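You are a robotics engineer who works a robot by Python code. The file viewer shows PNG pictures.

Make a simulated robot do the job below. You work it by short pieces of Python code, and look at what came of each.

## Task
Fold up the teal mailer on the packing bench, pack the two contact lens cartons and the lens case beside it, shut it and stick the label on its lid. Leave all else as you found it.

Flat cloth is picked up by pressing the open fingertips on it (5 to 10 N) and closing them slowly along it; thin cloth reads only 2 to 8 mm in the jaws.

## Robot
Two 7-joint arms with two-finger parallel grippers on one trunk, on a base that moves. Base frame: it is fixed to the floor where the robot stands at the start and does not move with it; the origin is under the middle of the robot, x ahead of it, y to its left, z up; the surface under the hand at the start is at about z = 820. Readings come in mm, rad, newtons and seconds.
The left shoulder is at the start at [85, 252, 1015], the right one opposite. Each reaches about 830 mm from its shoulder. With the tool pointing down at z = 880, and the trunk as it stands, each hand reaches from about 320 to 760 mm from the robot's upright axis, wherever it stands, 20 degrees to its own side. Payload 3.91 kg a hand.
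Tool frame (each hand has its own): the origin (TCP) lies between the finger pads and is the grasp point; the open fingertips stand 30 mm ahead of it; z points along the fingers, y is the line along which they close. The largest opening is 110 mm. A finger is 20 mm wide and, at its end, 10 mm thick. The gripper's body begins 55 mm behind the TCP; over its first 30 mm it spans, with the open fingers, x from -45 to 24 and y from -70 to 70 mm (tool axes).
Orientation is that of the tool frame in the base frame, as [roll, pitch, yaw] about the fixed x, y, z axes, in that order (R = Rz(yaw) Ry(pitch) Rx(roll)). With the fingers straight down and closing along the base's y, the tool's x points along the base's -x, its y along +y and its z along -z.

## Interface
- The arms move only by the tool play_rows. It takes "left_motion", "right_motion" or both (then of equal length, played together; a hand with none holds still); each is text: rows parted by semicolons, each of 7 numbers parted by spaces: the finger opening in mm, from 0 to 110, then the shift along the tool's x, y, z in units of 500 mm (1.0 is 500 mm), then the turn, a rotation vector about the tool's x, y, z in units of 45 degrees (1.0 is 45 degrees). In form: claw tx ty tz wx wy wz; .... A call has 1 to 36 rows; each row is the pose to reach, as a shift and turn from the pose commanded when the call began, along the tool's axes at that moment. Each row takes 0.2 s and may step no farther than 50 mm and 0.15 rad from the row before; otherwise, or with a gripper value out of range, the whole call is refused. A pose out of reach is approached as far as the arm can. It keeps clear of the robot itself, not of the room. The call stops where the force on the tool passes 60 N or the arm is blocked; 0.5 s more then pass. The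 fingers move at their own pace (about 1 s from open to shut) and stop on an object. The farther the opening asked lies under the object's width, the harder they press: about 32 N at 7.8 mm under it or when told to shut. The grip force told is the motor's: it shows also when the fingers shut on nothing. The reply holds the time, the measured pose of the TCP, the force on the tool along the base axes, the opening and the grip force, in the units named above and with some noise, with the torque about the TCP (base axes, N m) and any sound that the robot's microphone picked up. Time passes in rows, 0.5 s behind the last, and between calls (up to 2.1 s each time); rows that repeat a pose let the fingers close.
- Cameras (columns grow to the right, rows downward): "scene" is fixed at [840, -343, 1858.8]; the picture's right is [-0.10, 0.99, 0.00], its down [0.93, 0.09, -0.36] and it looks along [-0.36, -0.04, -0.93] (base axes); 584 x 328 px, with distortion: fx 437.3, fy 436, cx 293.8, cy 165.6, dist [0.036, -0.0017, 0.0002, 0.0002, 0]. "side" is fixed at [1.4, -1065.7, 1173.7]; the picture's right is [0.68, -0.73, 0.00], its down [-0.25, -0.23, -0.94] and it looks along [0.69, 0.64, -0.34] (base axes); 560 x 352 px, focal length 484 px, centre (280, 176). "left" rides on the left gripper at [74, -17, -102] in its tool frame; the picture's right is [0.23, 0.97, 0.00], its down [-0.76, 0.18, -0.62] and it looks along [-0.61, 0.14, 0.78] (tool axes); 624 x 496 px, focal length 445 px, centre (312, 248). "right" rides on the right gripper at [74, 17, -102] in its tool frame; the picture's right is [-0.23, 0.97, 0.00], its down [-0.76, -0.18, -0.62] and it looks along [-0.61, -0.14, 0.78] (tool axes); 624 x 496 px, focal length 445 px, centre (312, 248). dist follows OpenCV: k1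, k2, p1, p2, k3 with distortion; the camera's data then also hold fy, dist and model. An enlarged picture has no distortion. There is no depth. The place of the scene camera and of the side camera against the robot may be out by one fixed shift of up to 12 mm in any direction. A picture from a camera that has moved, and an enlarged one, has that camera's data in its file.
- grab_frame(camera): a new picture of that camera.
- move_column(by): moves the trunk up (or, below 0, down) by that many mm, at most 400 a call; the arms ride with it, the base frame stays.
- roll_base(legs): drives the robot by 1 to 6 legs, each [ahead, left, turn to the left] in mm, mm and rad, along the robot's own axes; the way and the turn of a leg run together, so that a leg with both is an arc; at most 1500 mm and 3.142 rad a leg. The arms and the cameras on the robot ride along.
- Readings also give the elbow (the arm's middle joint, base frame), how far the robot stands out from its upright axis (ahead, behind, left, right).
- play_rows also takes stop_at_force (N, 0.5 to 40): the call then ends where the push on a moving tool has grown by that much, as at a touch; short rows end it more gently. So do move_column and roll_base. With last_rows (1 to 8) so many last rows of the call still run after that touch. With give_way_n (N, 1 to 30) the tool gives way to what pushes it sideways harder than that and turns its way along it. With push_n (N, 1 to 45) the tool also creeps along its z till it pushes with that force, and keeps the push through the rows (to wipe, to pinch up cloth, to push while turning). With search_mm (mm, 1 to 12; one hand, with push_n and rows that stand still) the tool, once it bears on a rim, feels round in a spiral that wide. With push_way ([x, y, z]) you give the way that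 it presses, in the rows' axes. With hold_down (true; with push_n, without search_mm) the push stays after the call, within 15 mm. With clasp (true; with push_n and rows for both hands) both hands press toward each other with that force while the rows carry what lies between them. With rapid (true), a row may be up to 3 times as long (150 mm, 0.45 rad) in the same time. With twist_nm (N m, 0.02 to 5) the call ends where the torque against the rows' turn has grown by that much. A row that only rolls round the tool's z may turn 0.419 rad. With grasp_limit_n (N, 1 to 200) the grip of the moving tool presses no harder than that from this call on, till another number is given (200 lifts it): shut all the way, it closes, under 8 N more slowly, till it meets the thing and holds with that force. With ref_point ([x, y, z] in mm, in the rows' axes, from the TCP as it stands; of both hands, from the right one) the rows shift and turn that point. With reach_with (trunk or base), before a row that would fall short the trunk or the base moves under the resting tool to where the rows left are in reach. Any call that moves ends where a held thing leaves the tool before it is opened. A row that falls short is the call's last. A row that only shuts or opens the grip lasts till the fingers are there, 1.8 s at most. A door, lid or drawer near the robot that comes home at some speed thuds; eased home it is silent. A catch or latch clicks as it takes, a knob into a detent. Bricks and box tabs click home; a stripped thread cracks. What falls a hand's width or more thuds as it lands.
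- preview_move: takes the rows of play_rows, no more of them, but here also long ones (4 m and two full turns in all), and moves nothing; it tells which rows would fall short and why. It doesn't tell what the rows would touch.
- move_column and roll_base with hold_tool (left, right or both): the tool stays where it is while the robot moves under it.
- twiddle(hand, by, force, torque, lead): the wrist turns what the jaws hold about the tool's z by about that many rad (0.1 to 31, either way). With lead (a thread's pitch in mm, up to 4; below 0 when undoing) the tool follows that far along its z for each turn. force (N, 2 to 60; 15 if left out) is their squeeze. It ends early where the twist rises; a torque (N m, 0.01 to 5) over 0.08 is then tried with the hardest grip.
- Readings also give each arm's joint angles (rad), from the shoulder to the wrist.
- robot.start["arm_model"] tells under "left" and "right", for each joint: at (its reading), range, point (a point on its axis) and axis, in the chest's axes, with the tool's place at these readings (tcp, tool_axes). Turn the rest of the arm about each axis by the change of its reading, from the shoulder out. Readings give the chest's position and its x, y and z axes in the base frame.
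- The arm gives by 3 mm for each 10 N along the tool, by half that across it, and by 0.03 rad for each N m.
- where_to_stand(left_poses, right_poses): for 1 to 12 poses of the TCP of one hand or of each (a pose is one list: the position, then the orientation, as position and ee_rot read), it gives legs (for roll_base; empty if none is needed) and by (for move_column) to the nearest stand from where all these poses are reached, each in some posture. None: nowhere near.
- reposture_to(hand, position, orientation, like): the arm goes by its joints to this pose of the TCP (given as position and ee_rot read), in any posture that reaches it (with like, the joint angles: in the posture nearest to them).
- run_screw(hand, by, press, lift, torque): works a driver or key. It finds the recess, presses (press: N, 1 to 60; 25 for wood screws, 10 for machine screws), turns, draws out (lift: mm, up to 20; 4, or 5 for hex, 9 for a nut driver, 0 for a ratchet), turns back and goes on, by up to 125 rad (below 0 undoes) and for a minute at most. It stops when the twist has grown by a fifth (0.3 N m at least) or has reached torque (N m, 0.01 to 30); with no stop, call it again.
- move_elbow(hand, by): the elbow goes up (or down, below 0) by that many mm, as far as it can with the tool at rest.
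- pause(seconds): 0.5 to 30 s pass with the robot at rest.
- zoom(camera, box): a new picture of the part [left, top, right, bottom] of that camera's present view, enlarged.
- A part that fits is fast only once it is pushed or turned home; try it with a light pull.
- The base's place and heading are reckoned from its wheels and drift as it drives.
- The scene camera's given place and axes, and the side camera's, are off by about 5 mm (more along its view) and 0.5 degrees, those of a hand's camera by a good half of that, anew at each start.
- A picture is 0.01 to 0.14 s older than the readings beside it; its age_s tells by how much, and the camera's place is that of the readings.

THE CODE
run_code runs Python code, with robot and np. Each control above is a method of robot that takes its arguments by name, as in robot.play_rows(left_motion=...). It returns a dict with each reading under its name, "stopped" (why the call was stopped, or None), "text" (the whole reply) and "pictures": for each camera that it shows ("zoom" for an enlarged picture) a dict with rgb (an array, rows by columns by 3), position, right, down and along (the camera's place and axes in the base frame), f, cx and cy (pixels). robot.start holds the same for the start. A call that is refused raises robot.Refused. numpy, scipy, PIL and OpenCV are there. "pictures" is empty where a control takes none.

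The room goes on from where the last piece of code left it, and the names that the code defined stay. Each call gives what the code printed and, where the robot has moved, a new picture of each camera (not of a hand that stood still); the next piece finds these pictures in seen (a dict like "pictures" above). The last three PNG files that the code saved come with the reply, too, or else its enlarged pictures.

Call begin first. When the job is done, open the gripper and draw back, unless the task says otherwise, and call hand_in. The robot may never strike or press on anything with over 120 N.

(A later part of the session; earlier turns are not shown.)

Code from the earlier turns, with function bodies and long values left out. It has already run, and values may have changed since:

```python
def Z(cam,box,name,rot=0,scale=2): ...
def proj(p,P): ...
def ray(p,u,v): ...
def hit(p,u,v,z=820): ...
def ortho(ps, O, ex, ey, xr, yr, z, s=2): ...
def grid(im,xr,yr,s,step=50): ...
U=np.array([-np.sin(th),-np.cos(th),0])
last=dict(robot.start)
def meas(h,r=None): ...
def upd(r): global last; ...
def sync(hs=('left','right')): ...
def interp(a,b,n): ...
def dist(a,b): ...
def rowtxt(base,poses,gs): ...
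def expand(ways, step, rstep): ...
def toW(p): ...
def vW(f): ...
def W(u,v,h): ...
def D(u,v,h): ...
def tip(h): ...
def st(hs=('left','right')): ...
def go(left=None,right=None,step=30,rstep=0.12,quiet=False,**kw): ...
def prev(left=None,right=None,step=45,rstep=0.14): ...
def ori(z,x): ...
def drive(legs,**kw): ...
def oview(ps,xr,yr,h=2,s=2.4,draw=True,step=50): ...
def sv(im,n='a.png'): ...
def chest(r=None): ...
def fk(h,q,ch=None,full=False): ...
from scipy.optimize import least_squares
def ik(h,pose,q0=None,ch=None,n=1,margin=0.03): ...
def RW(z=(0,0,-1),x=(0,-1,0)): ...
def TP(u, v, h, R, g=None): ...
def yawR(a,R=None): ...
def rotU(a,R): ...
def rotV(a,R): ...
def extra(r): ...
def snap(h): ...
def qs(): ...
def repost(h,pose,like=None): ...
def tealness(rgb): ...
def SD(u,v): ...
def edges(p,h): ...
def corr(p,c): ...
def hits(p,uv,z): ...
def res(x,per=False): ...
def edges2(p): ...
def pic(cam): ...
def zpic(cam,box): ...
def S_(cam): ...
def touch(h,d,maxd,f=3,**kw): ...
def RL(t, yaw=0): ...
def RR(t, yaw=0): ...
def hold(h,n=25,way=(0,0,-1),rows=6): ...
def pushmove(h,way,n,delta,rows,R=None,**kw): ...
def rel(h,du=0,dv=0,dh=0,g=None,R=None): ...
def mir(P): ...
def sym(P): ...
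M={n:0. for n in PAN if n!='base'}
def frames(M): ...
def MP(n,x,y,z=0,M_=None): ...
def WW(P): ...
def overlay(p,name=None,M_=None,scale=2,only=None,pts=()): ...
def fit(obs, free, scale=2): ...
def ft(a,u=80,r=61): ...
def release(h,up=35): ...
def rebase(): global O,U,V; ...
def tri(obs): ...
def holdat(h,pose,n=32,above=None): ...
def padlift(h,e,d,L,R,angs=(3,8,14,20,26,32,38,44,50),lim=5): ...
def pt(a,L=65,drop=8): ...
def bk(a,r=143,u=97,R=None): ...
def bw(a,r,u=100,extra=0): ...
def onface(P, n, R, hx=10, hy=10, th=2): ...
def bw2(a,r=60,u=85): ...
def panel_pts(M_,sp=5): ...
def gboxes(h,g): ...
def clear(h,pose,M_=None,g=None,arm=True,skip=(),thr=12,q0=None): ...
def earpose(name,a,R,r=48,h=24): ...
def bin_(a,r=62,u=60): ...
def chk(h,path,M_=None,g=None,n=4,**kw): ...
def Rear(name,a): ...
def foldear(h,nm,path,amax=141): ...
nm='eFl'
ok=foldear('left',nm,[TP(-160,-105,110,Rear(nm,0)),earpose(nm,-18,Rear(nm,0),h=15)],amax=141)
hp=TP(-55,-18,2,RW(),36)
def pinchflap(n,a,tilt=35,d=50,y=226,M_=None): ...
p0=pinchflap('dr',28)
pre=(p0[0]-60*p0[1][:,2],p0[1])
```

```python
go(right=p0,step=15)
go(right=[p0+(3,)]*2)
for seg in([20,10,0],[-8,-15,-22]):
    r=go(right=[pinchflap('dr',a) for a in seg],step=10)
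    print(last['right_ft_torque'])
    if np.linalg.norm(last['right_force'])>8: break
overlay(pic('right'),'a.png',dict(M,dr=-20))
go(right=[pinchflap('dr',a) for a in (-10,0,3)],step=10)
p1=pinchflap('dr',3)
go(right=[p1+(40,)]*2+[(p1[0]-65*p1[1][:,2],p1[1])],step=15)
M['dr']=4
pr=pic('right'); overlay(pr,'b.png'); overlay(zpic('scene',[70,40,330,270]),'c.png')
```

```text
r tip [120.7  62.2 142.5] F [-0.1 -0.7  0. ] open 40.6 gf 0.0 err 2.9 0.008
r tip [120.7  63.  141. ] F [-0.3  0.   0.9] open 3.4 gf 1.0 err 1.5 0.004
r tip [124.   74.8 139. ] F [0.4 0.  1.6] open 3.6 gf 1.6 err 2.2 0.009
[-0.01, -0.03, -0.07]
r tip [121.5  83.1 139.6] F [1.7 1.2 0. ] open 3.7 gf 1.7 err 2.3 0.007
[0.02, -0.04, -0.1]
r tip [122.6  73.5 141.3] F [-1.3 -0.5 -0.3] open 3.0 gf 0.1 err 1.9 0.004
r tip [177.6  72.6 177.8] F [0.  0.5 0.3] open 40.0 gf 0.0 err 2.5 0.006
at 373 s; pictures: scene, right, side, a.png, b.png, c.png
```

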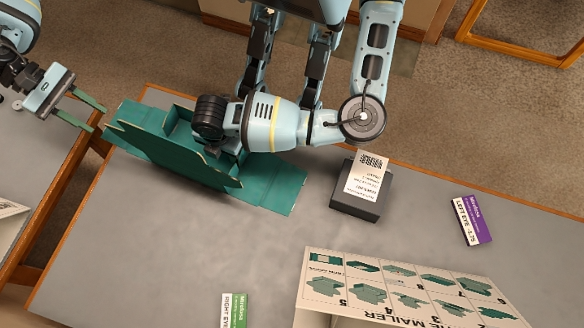

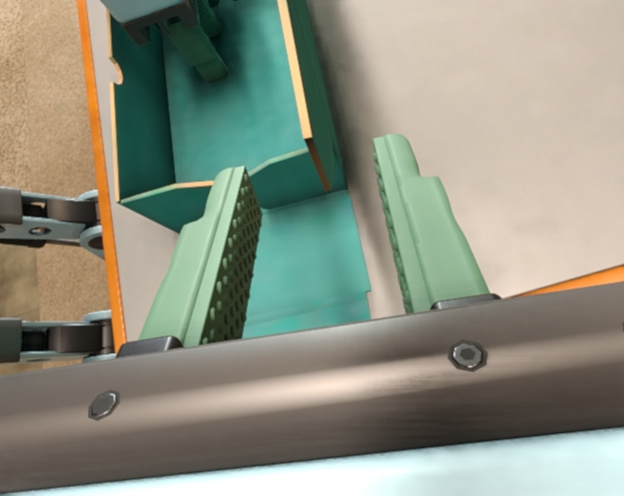

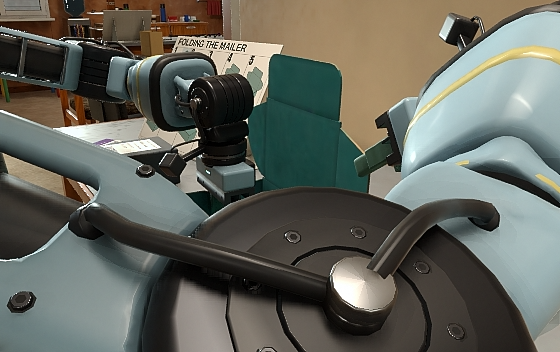

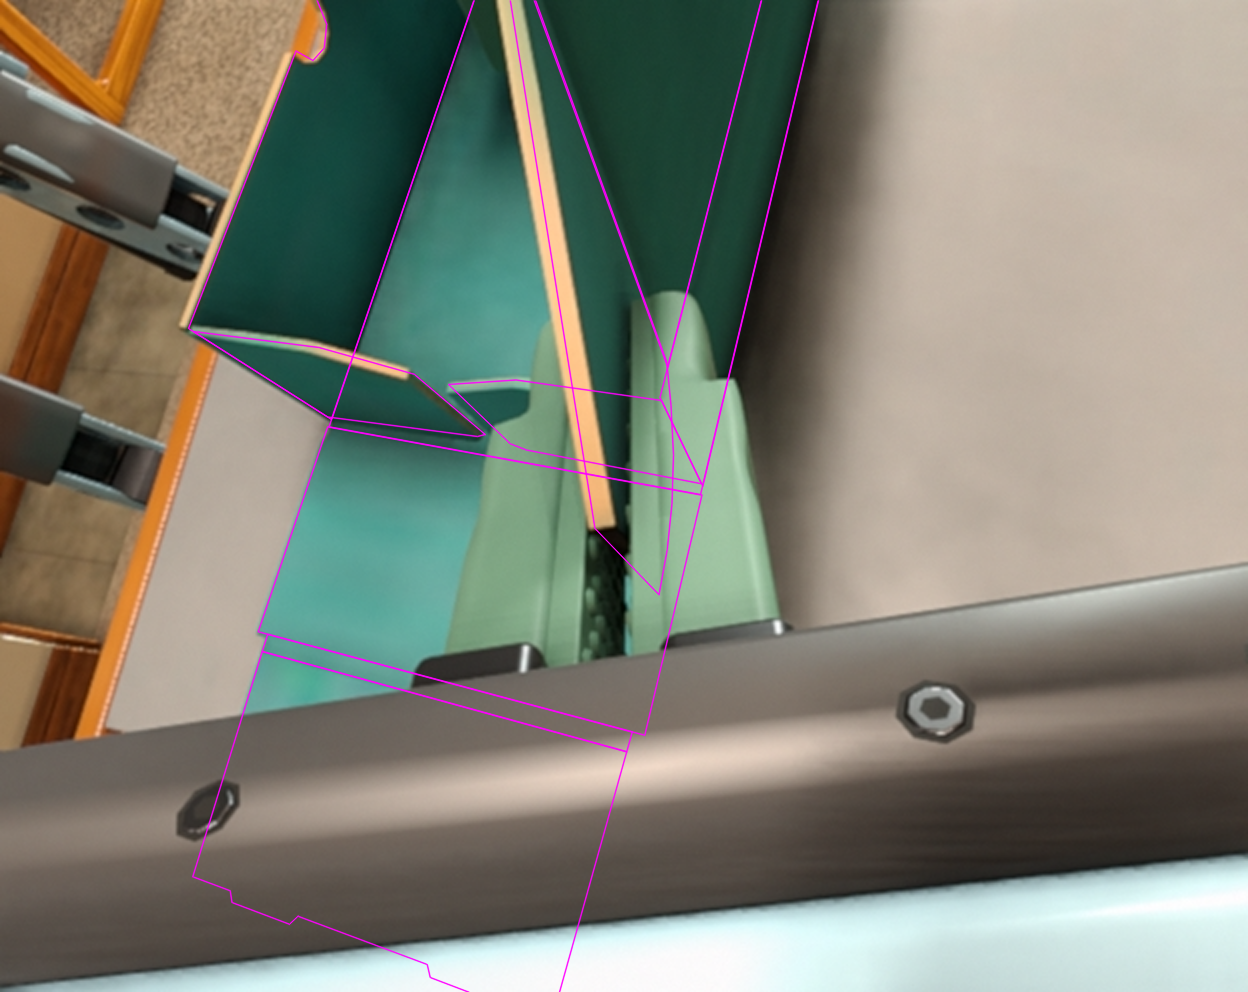

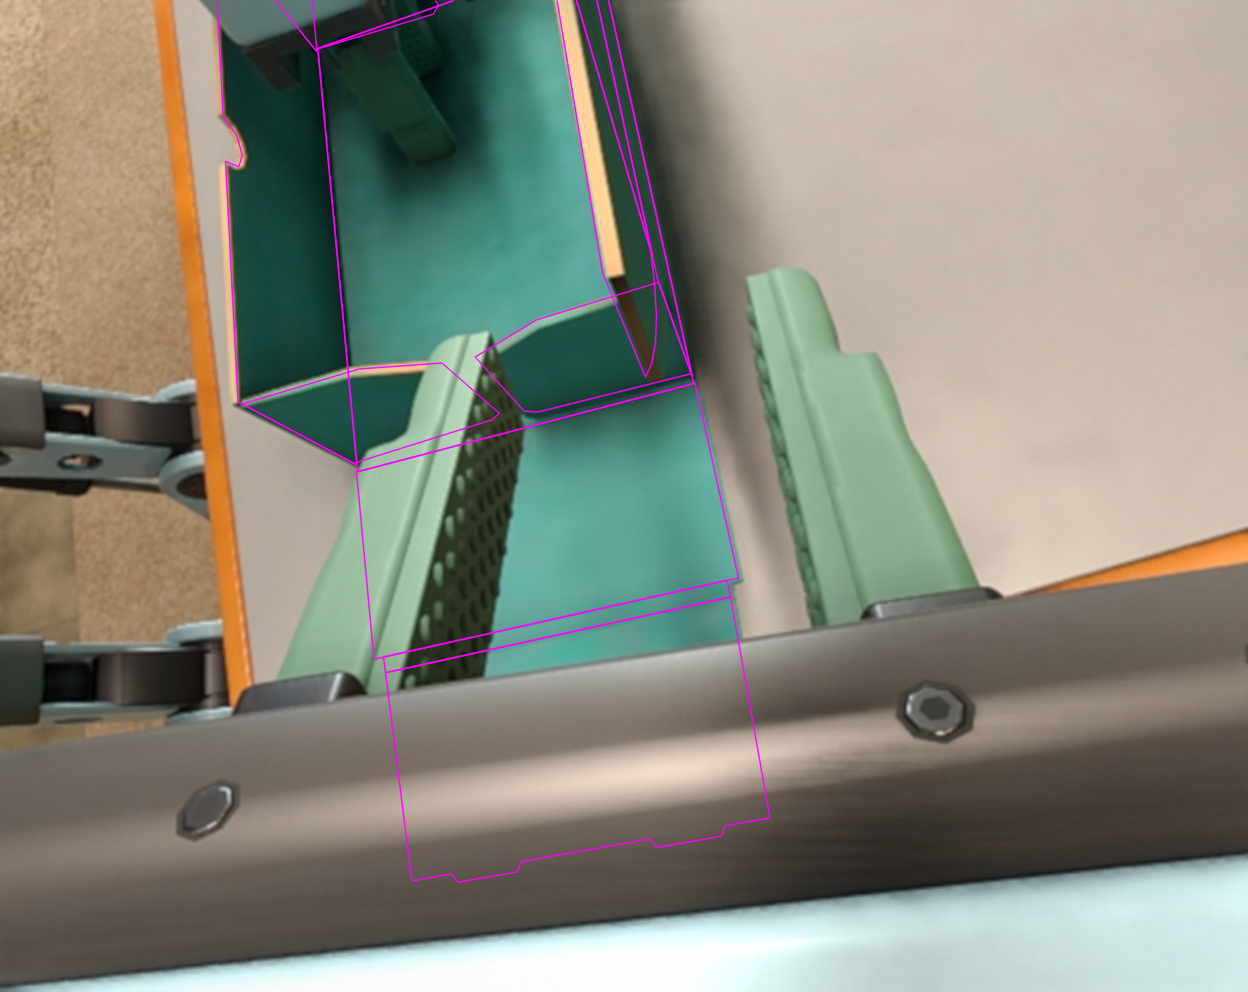

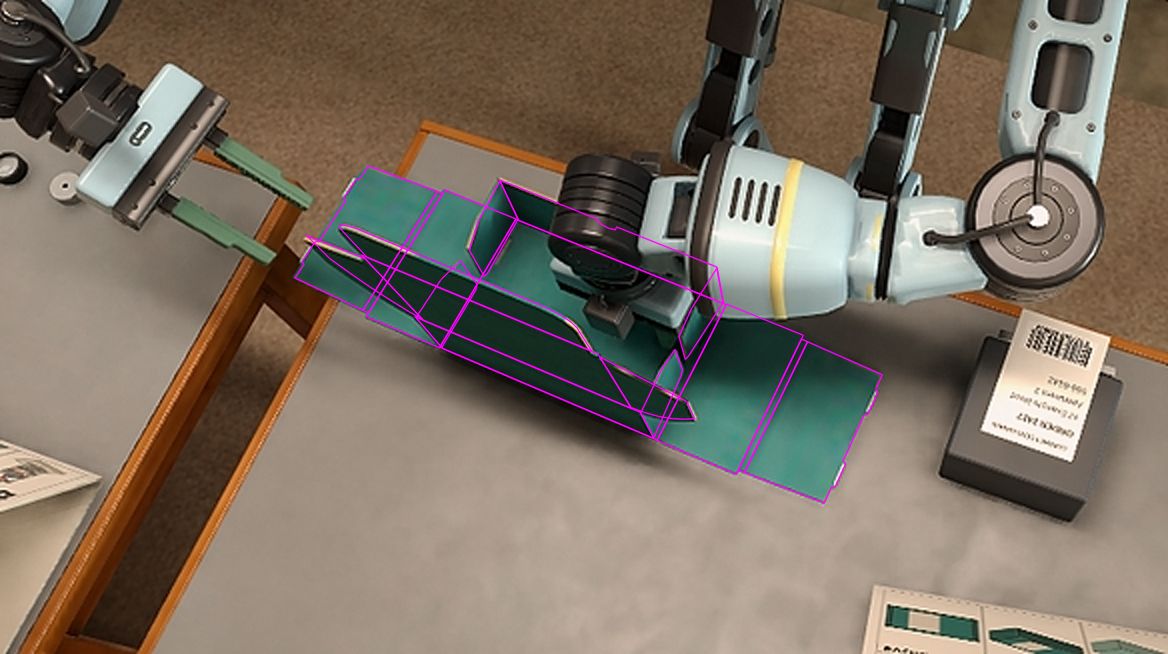

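```python
pc=zpic('scene',[70,40,330,270])
for n,a in[('tr corner',(421,121)),('tr edge',(316,313)),('tr edge2',(145,653)),('n corner',(307,193)),('n edge',(258,285)),('t front',(1160,355))]: print(n,toW(hit(pc,a[0]/2,a[1]/2,820)).round())
Rr=RR(45)
path=[TP(290,0,90,Rr,0),TP(290,0,8,Rr),TP(274,0,-10,Rr),TP(252,0,-12,Rr)]
chk('right',path)
def sd_(a,r,s=1,R=None,v=0):
    a=np.radians(a); return onface((s*(108.3+r*np.cos(a)),v,2.3+r*np.sin(a)),(s*np.sin(a),0,-np.cos(a)),R)
prev(right=path+[sd_(a,138,R=Rr) for a in(20,40,60,80,100)])
```

```text
tr corner [ 244. -127.   -0.]
tr edge [229.  85.  -0.]
tr edge2 [194. 400.  -0.]
n corner [303. -16.  -0.]
n edge [292.  83.  -0.]
t front [-484. -181.   -0.]
 seg 2 [(4.1, 'tipA', 'Ir'), (4.1, 'tipB', 'Ir'), (6.0, 'tipA', 'Ir'), (6.0, 'tipB', 'Ir')]
 seg 3 [(-5.6, 'tipA', 'Ir'), (-5.6, 'tipB', 'Ir'), (-2.9, 'tipA', 'Ir'), (-2.9, 'tipB', 'Ir')]
18 rows: every row is in reach
at 373 s; pictures: scene, side, 386_zoom.png
```

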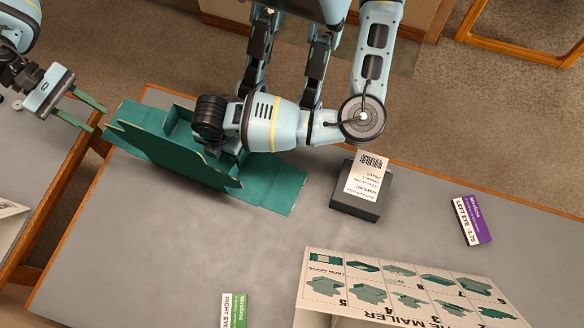

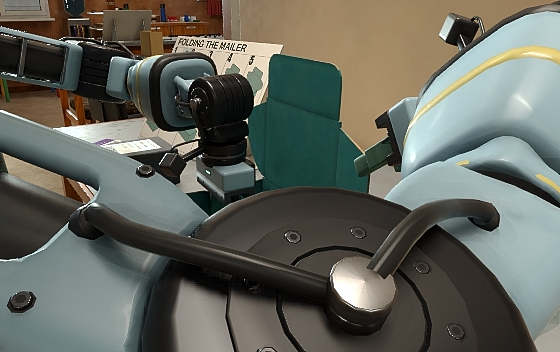

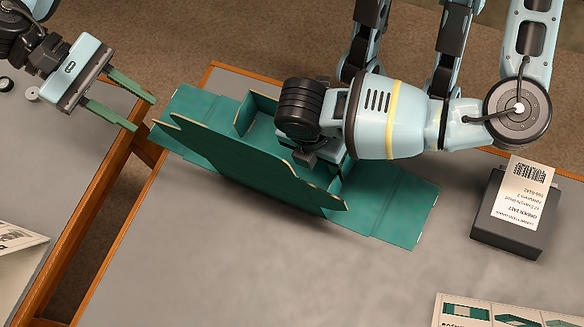

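```python
sync(['right'])
go(right=[TP(285,-45,100,Rr,0),TP(285,-45,10,Rr)])
go(right=[TP(281,-45,-4,Rr),TP(270,-45,-14,Rr),TP(256,-45,-13,Rr)],step=6,stop_at_force=8)
def sarc(a,r=141,v=-45,s=1,R=None):
    a=np.radians(a); return TP(s*(108.3+r*np.cos(a)),v,2.3+r*np.sin(a),Rr if R is None else R)
for seg in([(0,146),(8,143),(16,141),(24,140)],[(33,138),(42,137),(51,136)],[(60,135),(70,134),(80,134)]):
    r=go(right=[sarc(*a) for a in seg],step=12)
    if r['stopped'] or np.linalg.norm(last['right_force'])>8: break
m=dict(M,Sr=70,spr=16,Ir=16)
overlay(pic('right'),'a.png',m); overlay(zpic('scene',[70,40,330,270]),'b.png',m)
```

```text
r tip [282.  -44.7  11.3] F [-0.1  0.5 -1.1] open 0.3 gf 24.2 err 3.3 0.009
  >> ["stopped in row 9 (right hand): the force on the tool changed by as much as was asked; the commanded pose now lies on the row's line, as far along as the tool got"]
STOPPED stopped in row 9 (right hand): the force on the tool changed by as much as was asked; the commanded pose now lies on the row's line, as far along as the tool got
r tip [262.4 -45.2 -12.3] F [-0.3  0.2 -0.5] open 0.3 gf 24.6 err 0.0 0.000
r tip [235.2 -45.6  59.7] F [0.6 0.2 0.5] open 0.3 gf 24.4 err 1.3 0.005
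r tip [193.7 -44.4 108. ] F [ 0.2 -0.3  0.2] open 0.3 gf 24.3 err 0.6 0.005
r tip [130.1 -46.5 136.4] F [ 1.2  0.1 -0.4] open 0.3 gf 24.2 err 3.1 0.005
at 383 s; pictures: scene, right, side, a.png, b.png
```

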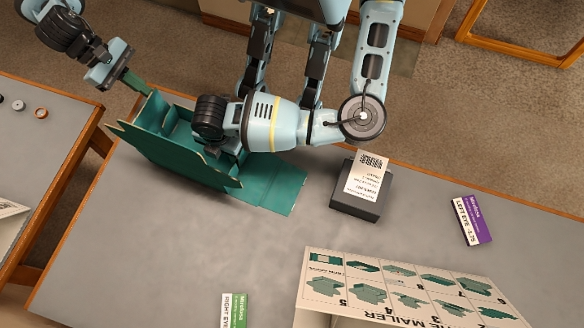

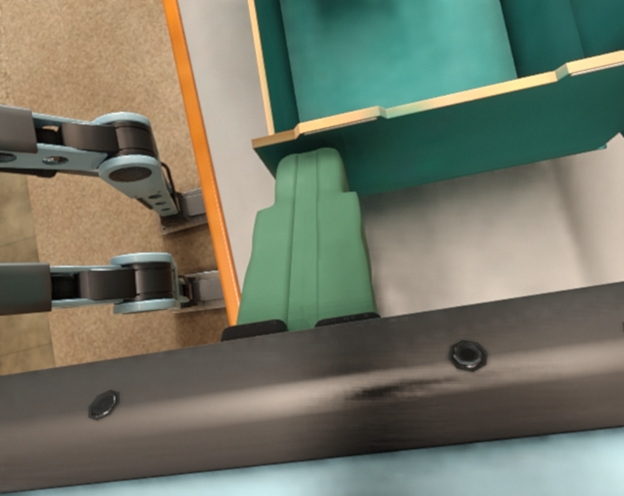

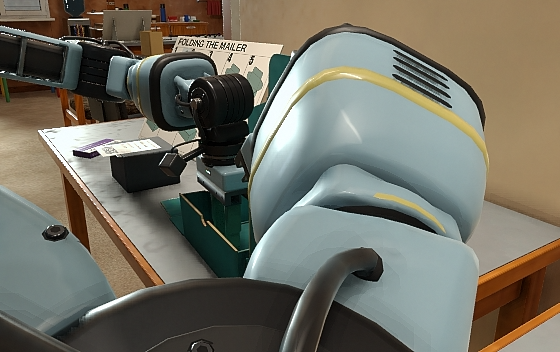

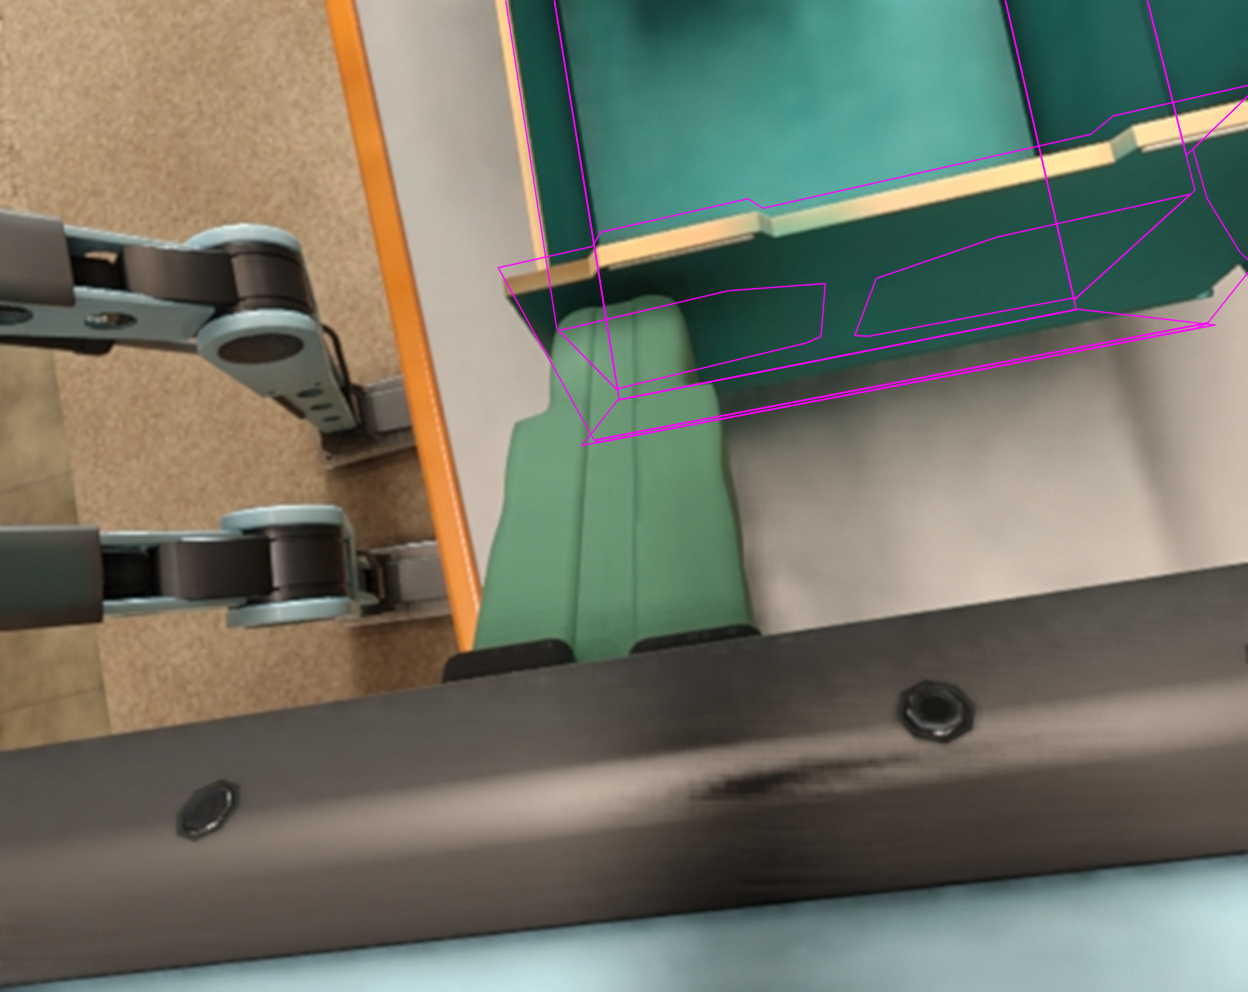

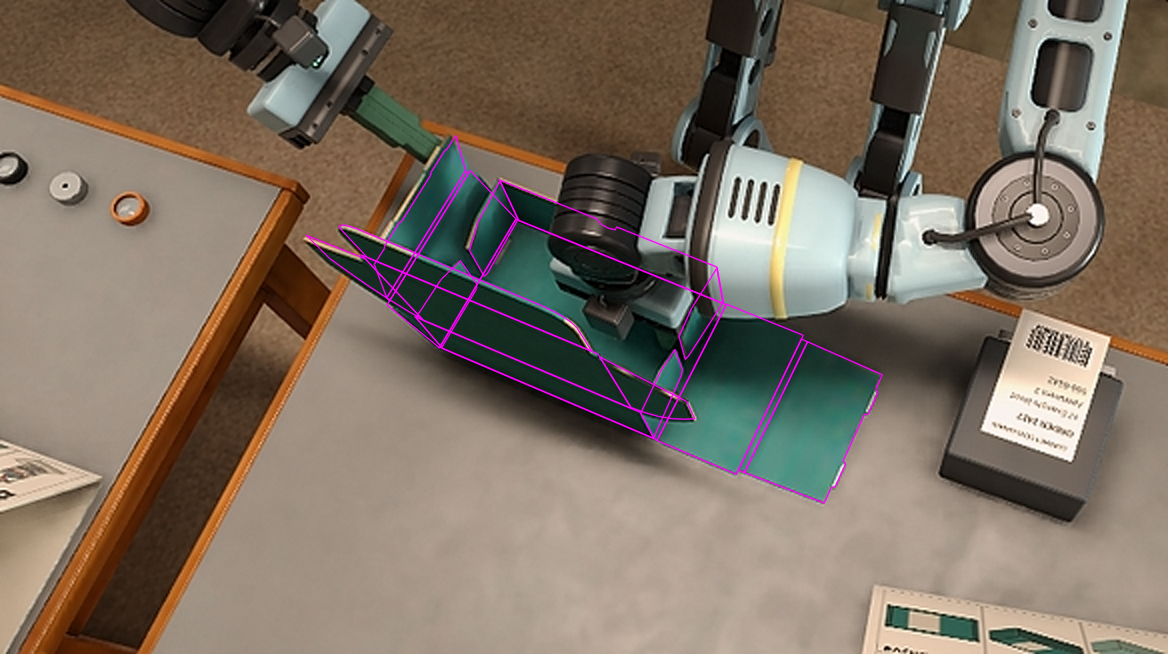

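```python
def inn(a,r=57,s=1,v=-45,R=None,hinge=(104,81)):
    a=np.radians(a); return onface((s*(hinge[0]+r*np.cos(a)),v,hinge[1]+r*np.sin(a)),(s*np.sin(a),0,-np.cos(a)),Rr if R is None else R)
for seg in([85,95,105],[115,125,135]):
    r=go(right=[inn(a) for a in seg],step=10)
    if r['stopped'] or np.linalg.norm(last['right_force'])>8: break
m=dict(M,Sr=90,spr=22,Ir=22)
overlay(pic('right'),'a.png',m)
for seg in([145,155],[165,175]):
    r=go(right=[inn(a) for a in seg],step=10)
    if r['stopped'] or np.linalg.norm(last['right_force'])>8: break
m=dict(M,Sr=90,spr=42,Ir=42)
overlay(pic('right'),'b.png',m); overlay(zpic('scene',[100,60,270,220]),'c.png',m)
```

```text
r tip [ 97.4 -44.9 137.2] F [ 1.  -0.1 -0.7] open 0.3 gf 24.3 err 1.4 0.005
r tip [ 65.1 -47.3 122.7] F [2.8 0.2 2.1] open 0.3 gf 24.5 err 2.3 0.005
r tip [ 54.6 -47.3 110.8] F [0.9 0.2 2.6] open 0.3 gf 24.0 err 2.5 0.005
r tip [ 48.2 -46.7  94.9] F [ 1.1 -0.8  2. ] open 0.3 gf 24.7 err 1.8 0.004
at 388 s; pictures: scene, right, side, a.png, b.png, c.png
```

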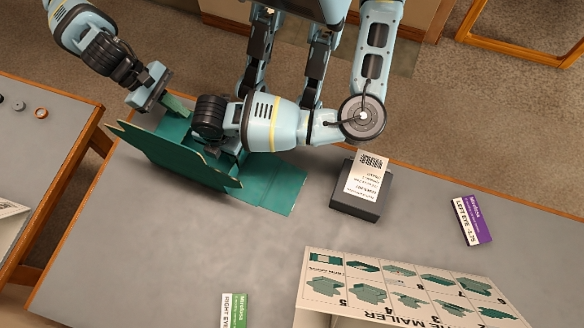

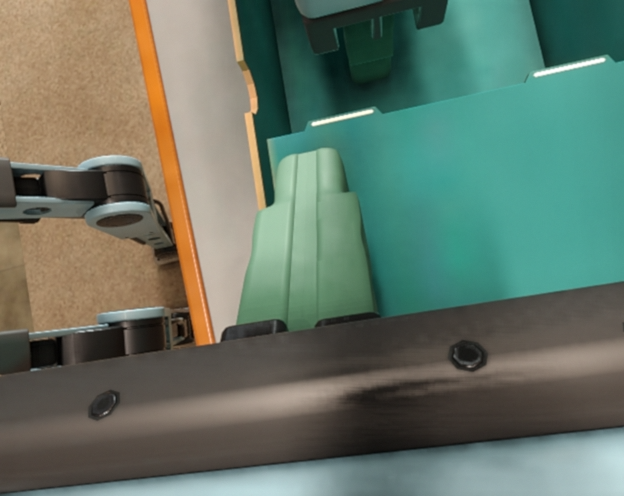

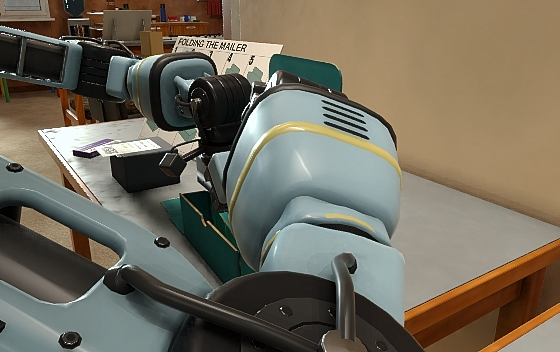

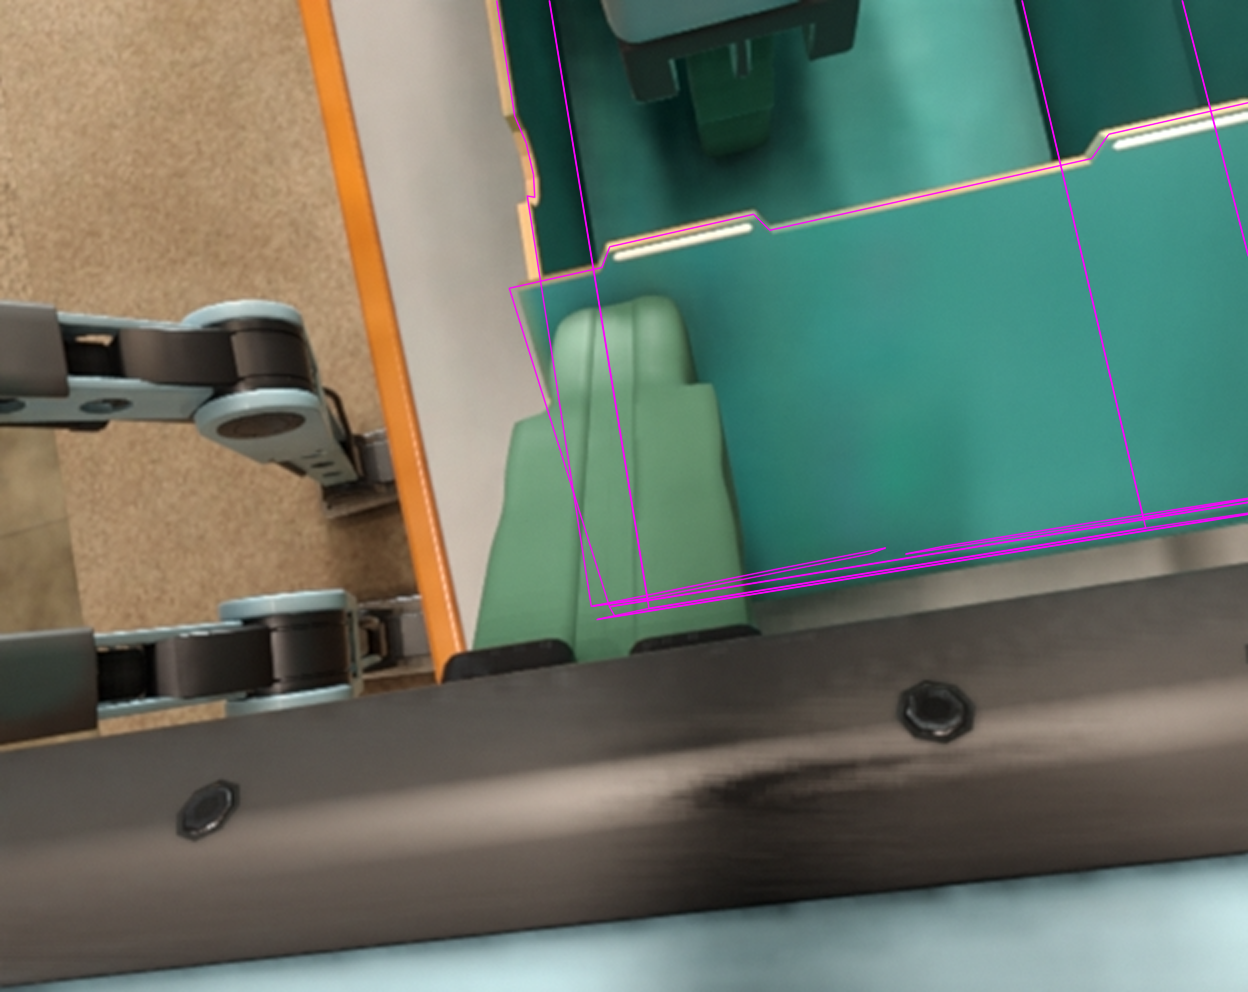

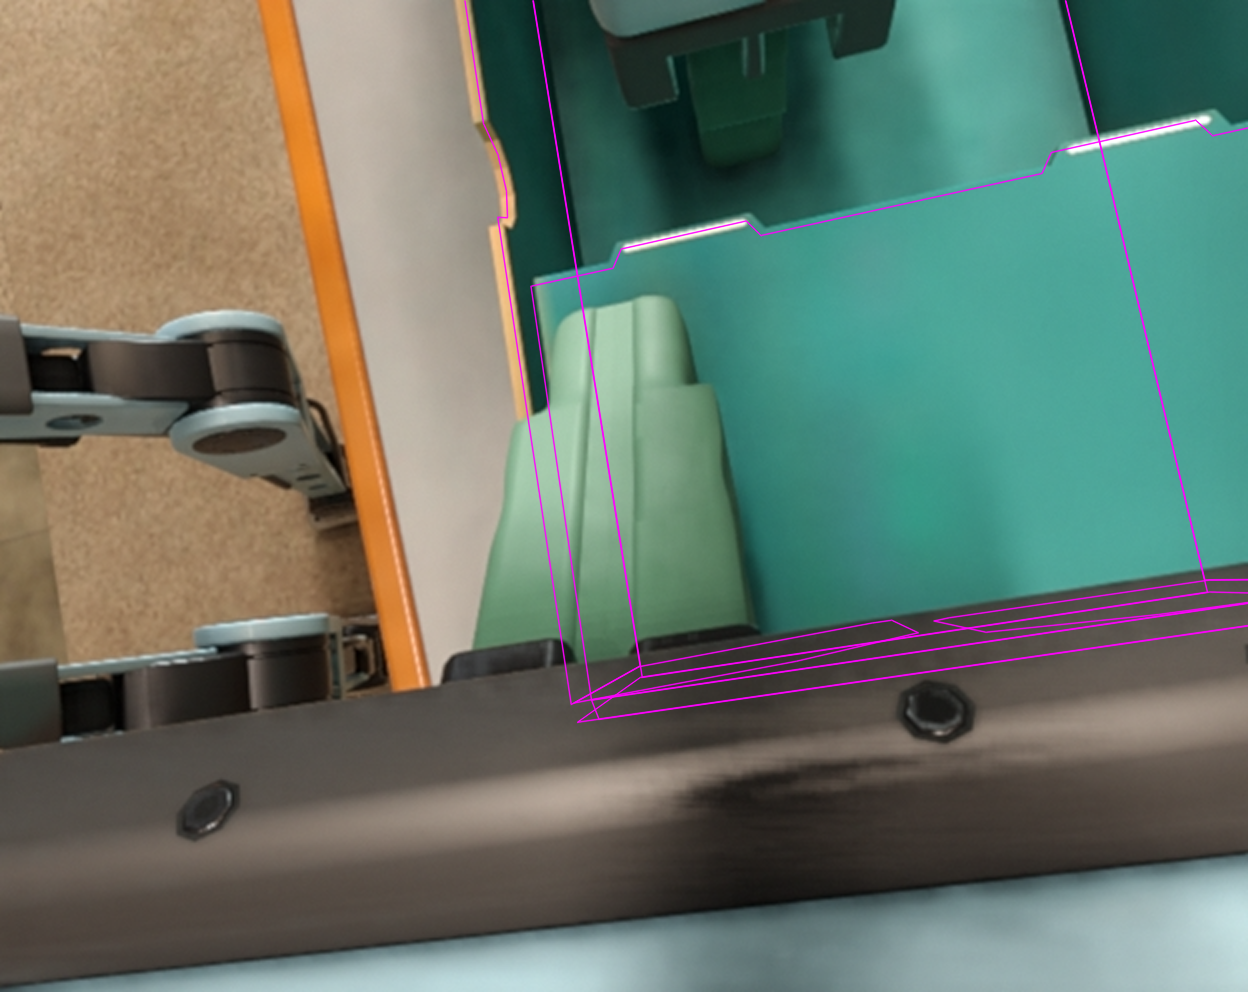

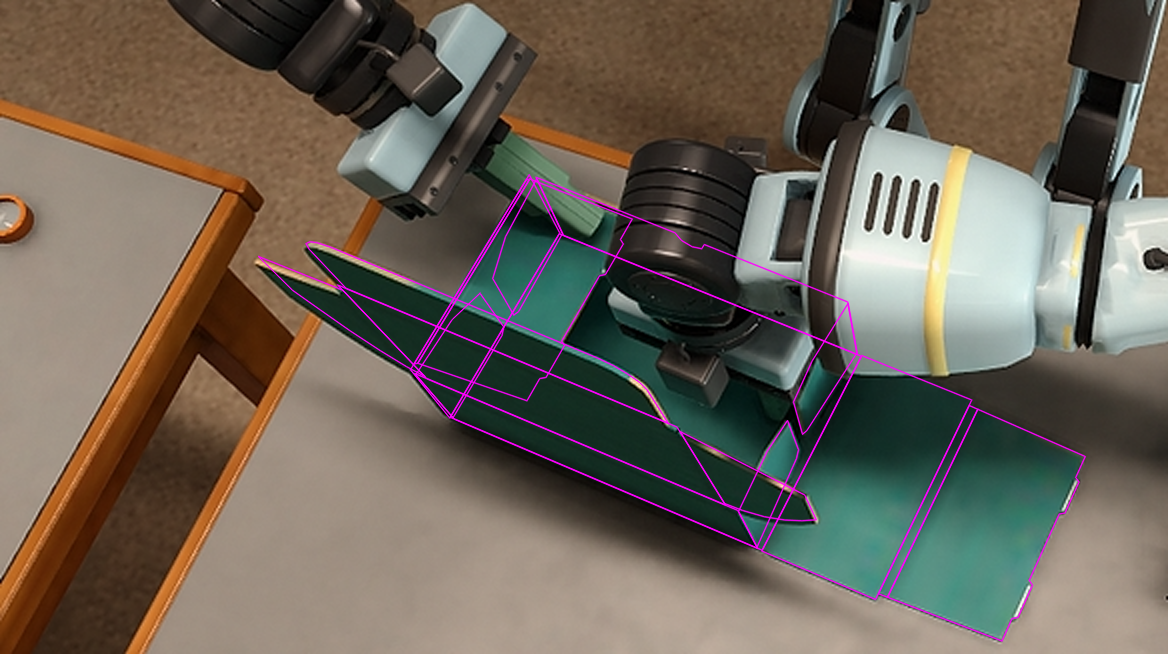

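```python
go(right=[inn(a) for a in(160,140,120,100)]+[sarc(75,134),sarc(60,140),sarc(48,150)],step=15)
go(right=[TP(225,-30,120,RR(45))])
pr=pic('right'); pc=zpic('scene',[100,60,270,220])
m=dict(M,Sr=52,spr=18,Ir=18)
overlay(pr,'b.png',m); overlay(pc,'c.png',m)
```

```text
r tip [208.5 -47.9 114.1] F [-0.6 -0.3  0.4] open 0.3 gf 23.9 err 2.9 0.003
r tip [224.6 -31.4 122.4] F [-0.7 -0.3 -0.2] open 0.3 gf 23.6 err 2.9 0.003
at 393 s; pictures: scene, right, side, b.png, c.png
```

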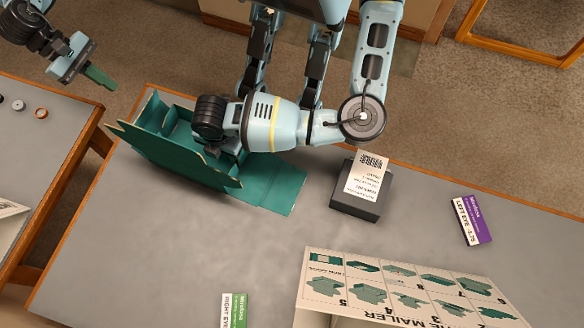

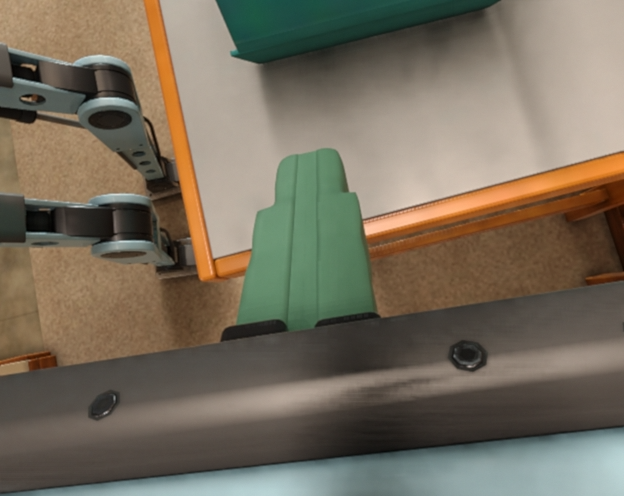

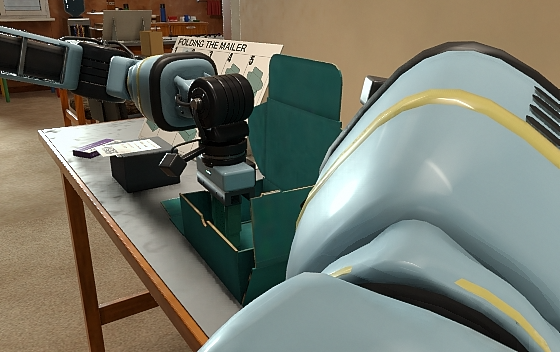

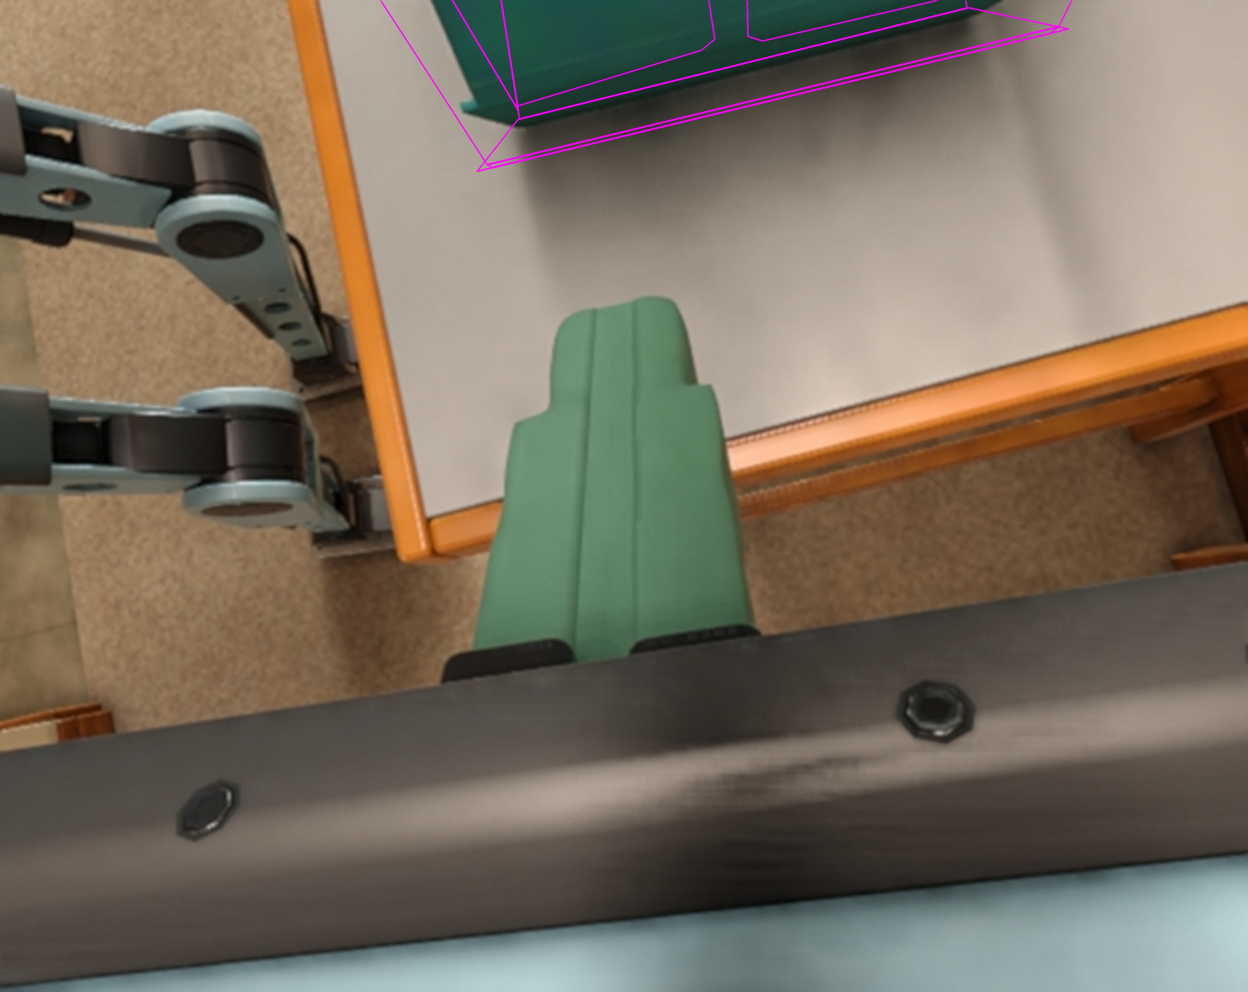

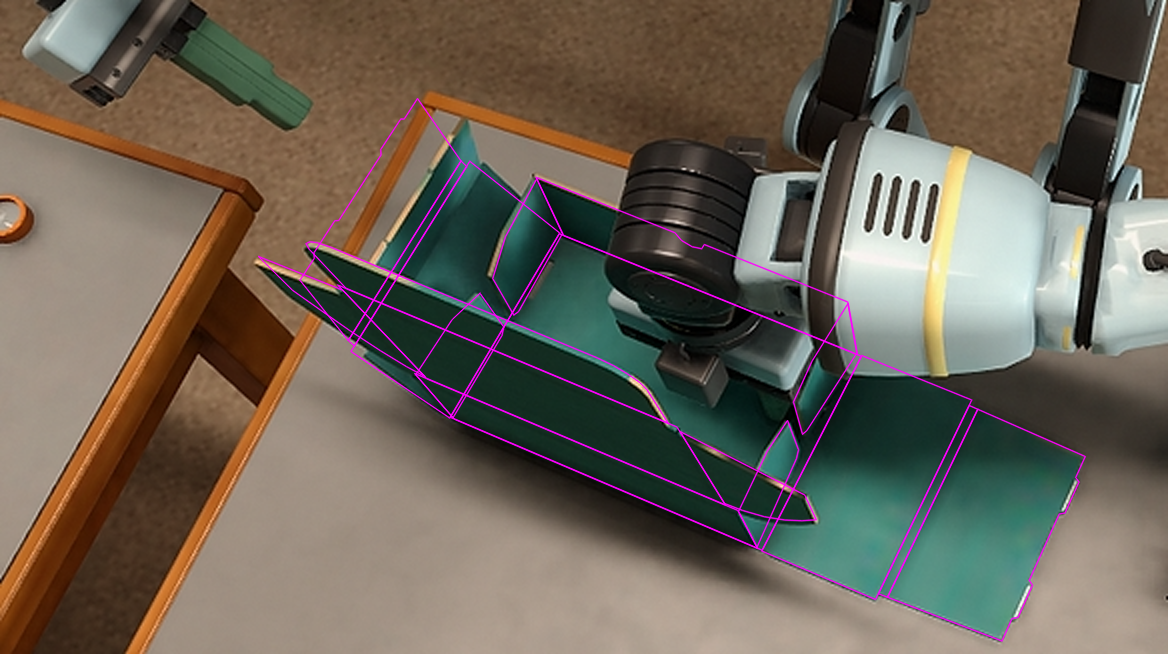

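```python
M.update(Sr=62,spr=21,Ir=21)
def fit2(obs,S,sp,I):
    def f(x):
        m=dict(M); m[S]=x[0]; m[sp]=m[I]=x[1]/2
        return np.concatenate([proj(p,WW(MP(n,a,b,0,m)))[0]*2-np.array([px,py]) for p,n,a,b,px,py in obs])
    r=least_squares(f,[M[S],M[sp]*2]); M[S]=float(r.x[0]); M[sp]=M[I]=float(r.x[1]/2); print(r.x.round(1),np.abs(r.fun).max().round(1))
fit2([(pc,'Sr',185.5,-70.5,484,163),(pr,'Sr',185.5,-70.5,462,104),(pc,'Ir',265.5,-64,467,120)],'Sr','spr','Ir')
def rollpose(Q,t,g,s=1,v=-10):
    t_=np.radians(t); c=np.array(Q)+g/2*np.array([-np.cos(t_),np.sin(t_)])
    return TP(s*c[0],v,c[1],rotV(s*t,RW()),g)
ROLL=[((214,48),50,100,None),((174,55),50,100,None),((133,49),50,95,133),((112,48),45,80,157),((111,47),35,73,173),((111,45),25,67,189),((111,42),15,57,207),((111,38),8,46,224),((111,34),3,34,241),((111,31),0,22,257),((111,30),0,14,266)]
for Q,t,g,a in ROLL:
    m=dict(M) if a is None else dict(M,Sr=90,spr=(a-90)/2,Ir=(a-90)/2)
    print(Q,t,g,clear('right',rollpose(Q,t,g),m,thr=10))
prev(right=[TP(250,-10,110,rotV(50,RW()),100)]+[rollpose(*w[:3]) for w in ROLL])
```

```text
[63.5 42.1] 5.2
(214, 48) 50 100 []
(174, 55) 50 100 [(-4.0, 'tipA', 'Ir'), (2.0, 'finA', 'Ir')]
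(133, 49) 50 95 [(-1.0, 'tipA', 'Ir')]
(112, 48) 45 80 [(-1.5, 'tipA', 'Ir'), (1.8, 'tipB', 'Sr'), (6.7, 'tipB', 'eFr'), (7.5, 'tipB', 'eBr')]
(111, 47) 35 73 [(-1.8, 'tipA', 'Ir'), (0.7, 'tipB', 'Sr'), (5.8, 'tipB', 'eFr'), (6.8, 'tipB', 'eBr')]
(111, 45) 25 67 [(-1.9, 'tipA', 'Ir'), (1.4, 'tipB', 'Sr'), (5.4, 'tipB', 'eFr'), (6.8, 'tipB', 'eBr')]
(111, 42) 15 57 [(-1.3, 'tipA', 'Ir'), (0.7, 'tipB', 'Sr'), (5.8, 'tipB', 'eFr'), (6.7, 'tipB', 'eBr'), (7.1, 'finB', 'Sr')]
(111, 38) 8 46 [(-0.4, 'tipA', 'Ir'), (0.9, 'tipB', 'Sr'), (4.0, 'finB', 'Sr'), (5.6, 'tipB', 'eFr'), (6.7, 'tipB', 'eBr')]
(111, 34) 3 34 [(-0.5, 'tipA', 'Ir'), (0.8, 'tipB', 'Sr'), (2.1, 'finB', 'Sr'), (3.8, 'finB', 'spr'), (5.4, 'tipB', 'eFr')]
(111, 31) 0 22 [(0.3, 'tipA', 'Ir'), (0.7, 'finB', 'Sr'), (0.7, 'tipB', 'Sr'), (1.5, 'finB', 'spr'), (5.4, 'finB', 'eFr')]
(111, 30) 0 14 [(0.3, 'tipA', 'Ir'), (0.7, 'finB', 'Sr'), (0.7, 'tipB', 'Sr'), (1.6, 'finB', 'spr'), (1.7, 'finA', 'Ir')]
27 rows: every row is in reach
at 393 s; pictures: scene, side
```

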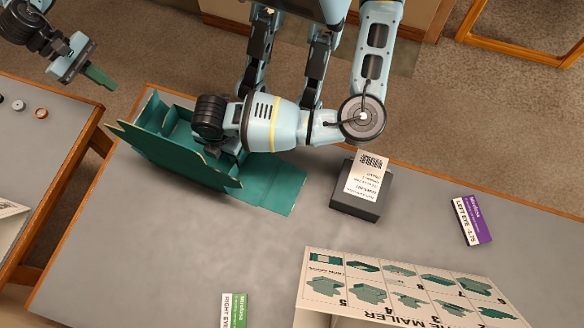

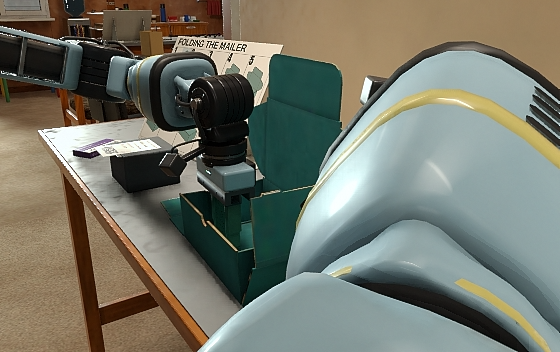

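```python
def rollrows(w0,w1,s=1,v=-10):
    dg=abs(w1[2]-w0[2]); d=np.linalg.norm(np.subtract(w1[0],w0[0]))
    n=max(1,int(dg/3.4)) if dg>0 else int(np.ceil(d/10))
    if dg>0 and d/n>22: n=1
    rows=[]; gp=w0[2]
    for i in range(1,n+1):
        f=i/n; Q=np.array(w0[0])*(1-f)+np.array(w1[0])*f; t=w0[1]*(1-f)+w1[1]*f; g=w0[2]*(1-f)+w1[2]*f
        p=rollpose(Q,t,g,s,v); rows.append(p[:2]+(gp,)); gp=g
    rows.append(rows[-1][:2]+(gp,))
    return rows
def roll(h,i0,i1,s=1,fmax=12):
    for i in range(i0,i1):
        r=go(**{h:rollrows(ROLL[i],ROLL[i+1],s)},step=12,rstep=0.1,quiet=True)
        p,R=meas(h); g=last[h+'_opening']; y=R[:,1]*(1 if (R[:,1]@U)*s>0 else -1)
        print(i+1,'Q',toW(p+30*R[:,2]+y*g/2).round(1),'F',vW(last[h+'_force']).round(1),'open',g,'gf',last[h+'_finger_force'])
        if r['stopped'] or np.linalg.norm(last[h+'_force'])>fmax: return False
    return True
go(right=[TP(250,-10,110,rotV(50,RW()),100)]); sync(['right'])
go(right=rollpose(*ROLL[0][:3]))
roll('right',0,6)
m=dict(M,Sr=90,spr=58,Ir=58)
overlay(pic('right'),'a.png',m); overlay(zpic('scene',[100,60,270,220]),'b.png',m)
```

```text
r tip [248.9 -10.9 110.7] F [0.3 0.2 0.4] open 100.2 gf 0.1 err 1.6 0.003
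r tip [181.3  -9.5  85.1] F [ 0.2  0.3 -0.1] open 100.2 gf 0.1 err 1.4 0.002
1 Q [175.5 -11.1  52.9] F [-0.4 -0.5 -0.2] open 100.2 gf 0.0
2 Q [136.4 -10.2  47. ] F [ 0.5 -0.8  0.3] open 95.5 gf 0.0
3 Q [113.6 -10.1  48.5] F [-0.1  0.8 -0.2] open 79.8 gf 0.2
4 Q [112.9  -9.1  48. ] F [ 0.7 -1.3  1.9] open 73.1 gf 0.7
5 Q [112.4  -9.7  46.9] F [-0.4 -1.1  1.8] open 67.1 gf 0.8
6 Q [111.7  -9.7  43.4] F [-0.6  1.3  1.4] open 57.5 gf 0.3
at 407 s; pictures: scene, right, side, a.png, b.png
```

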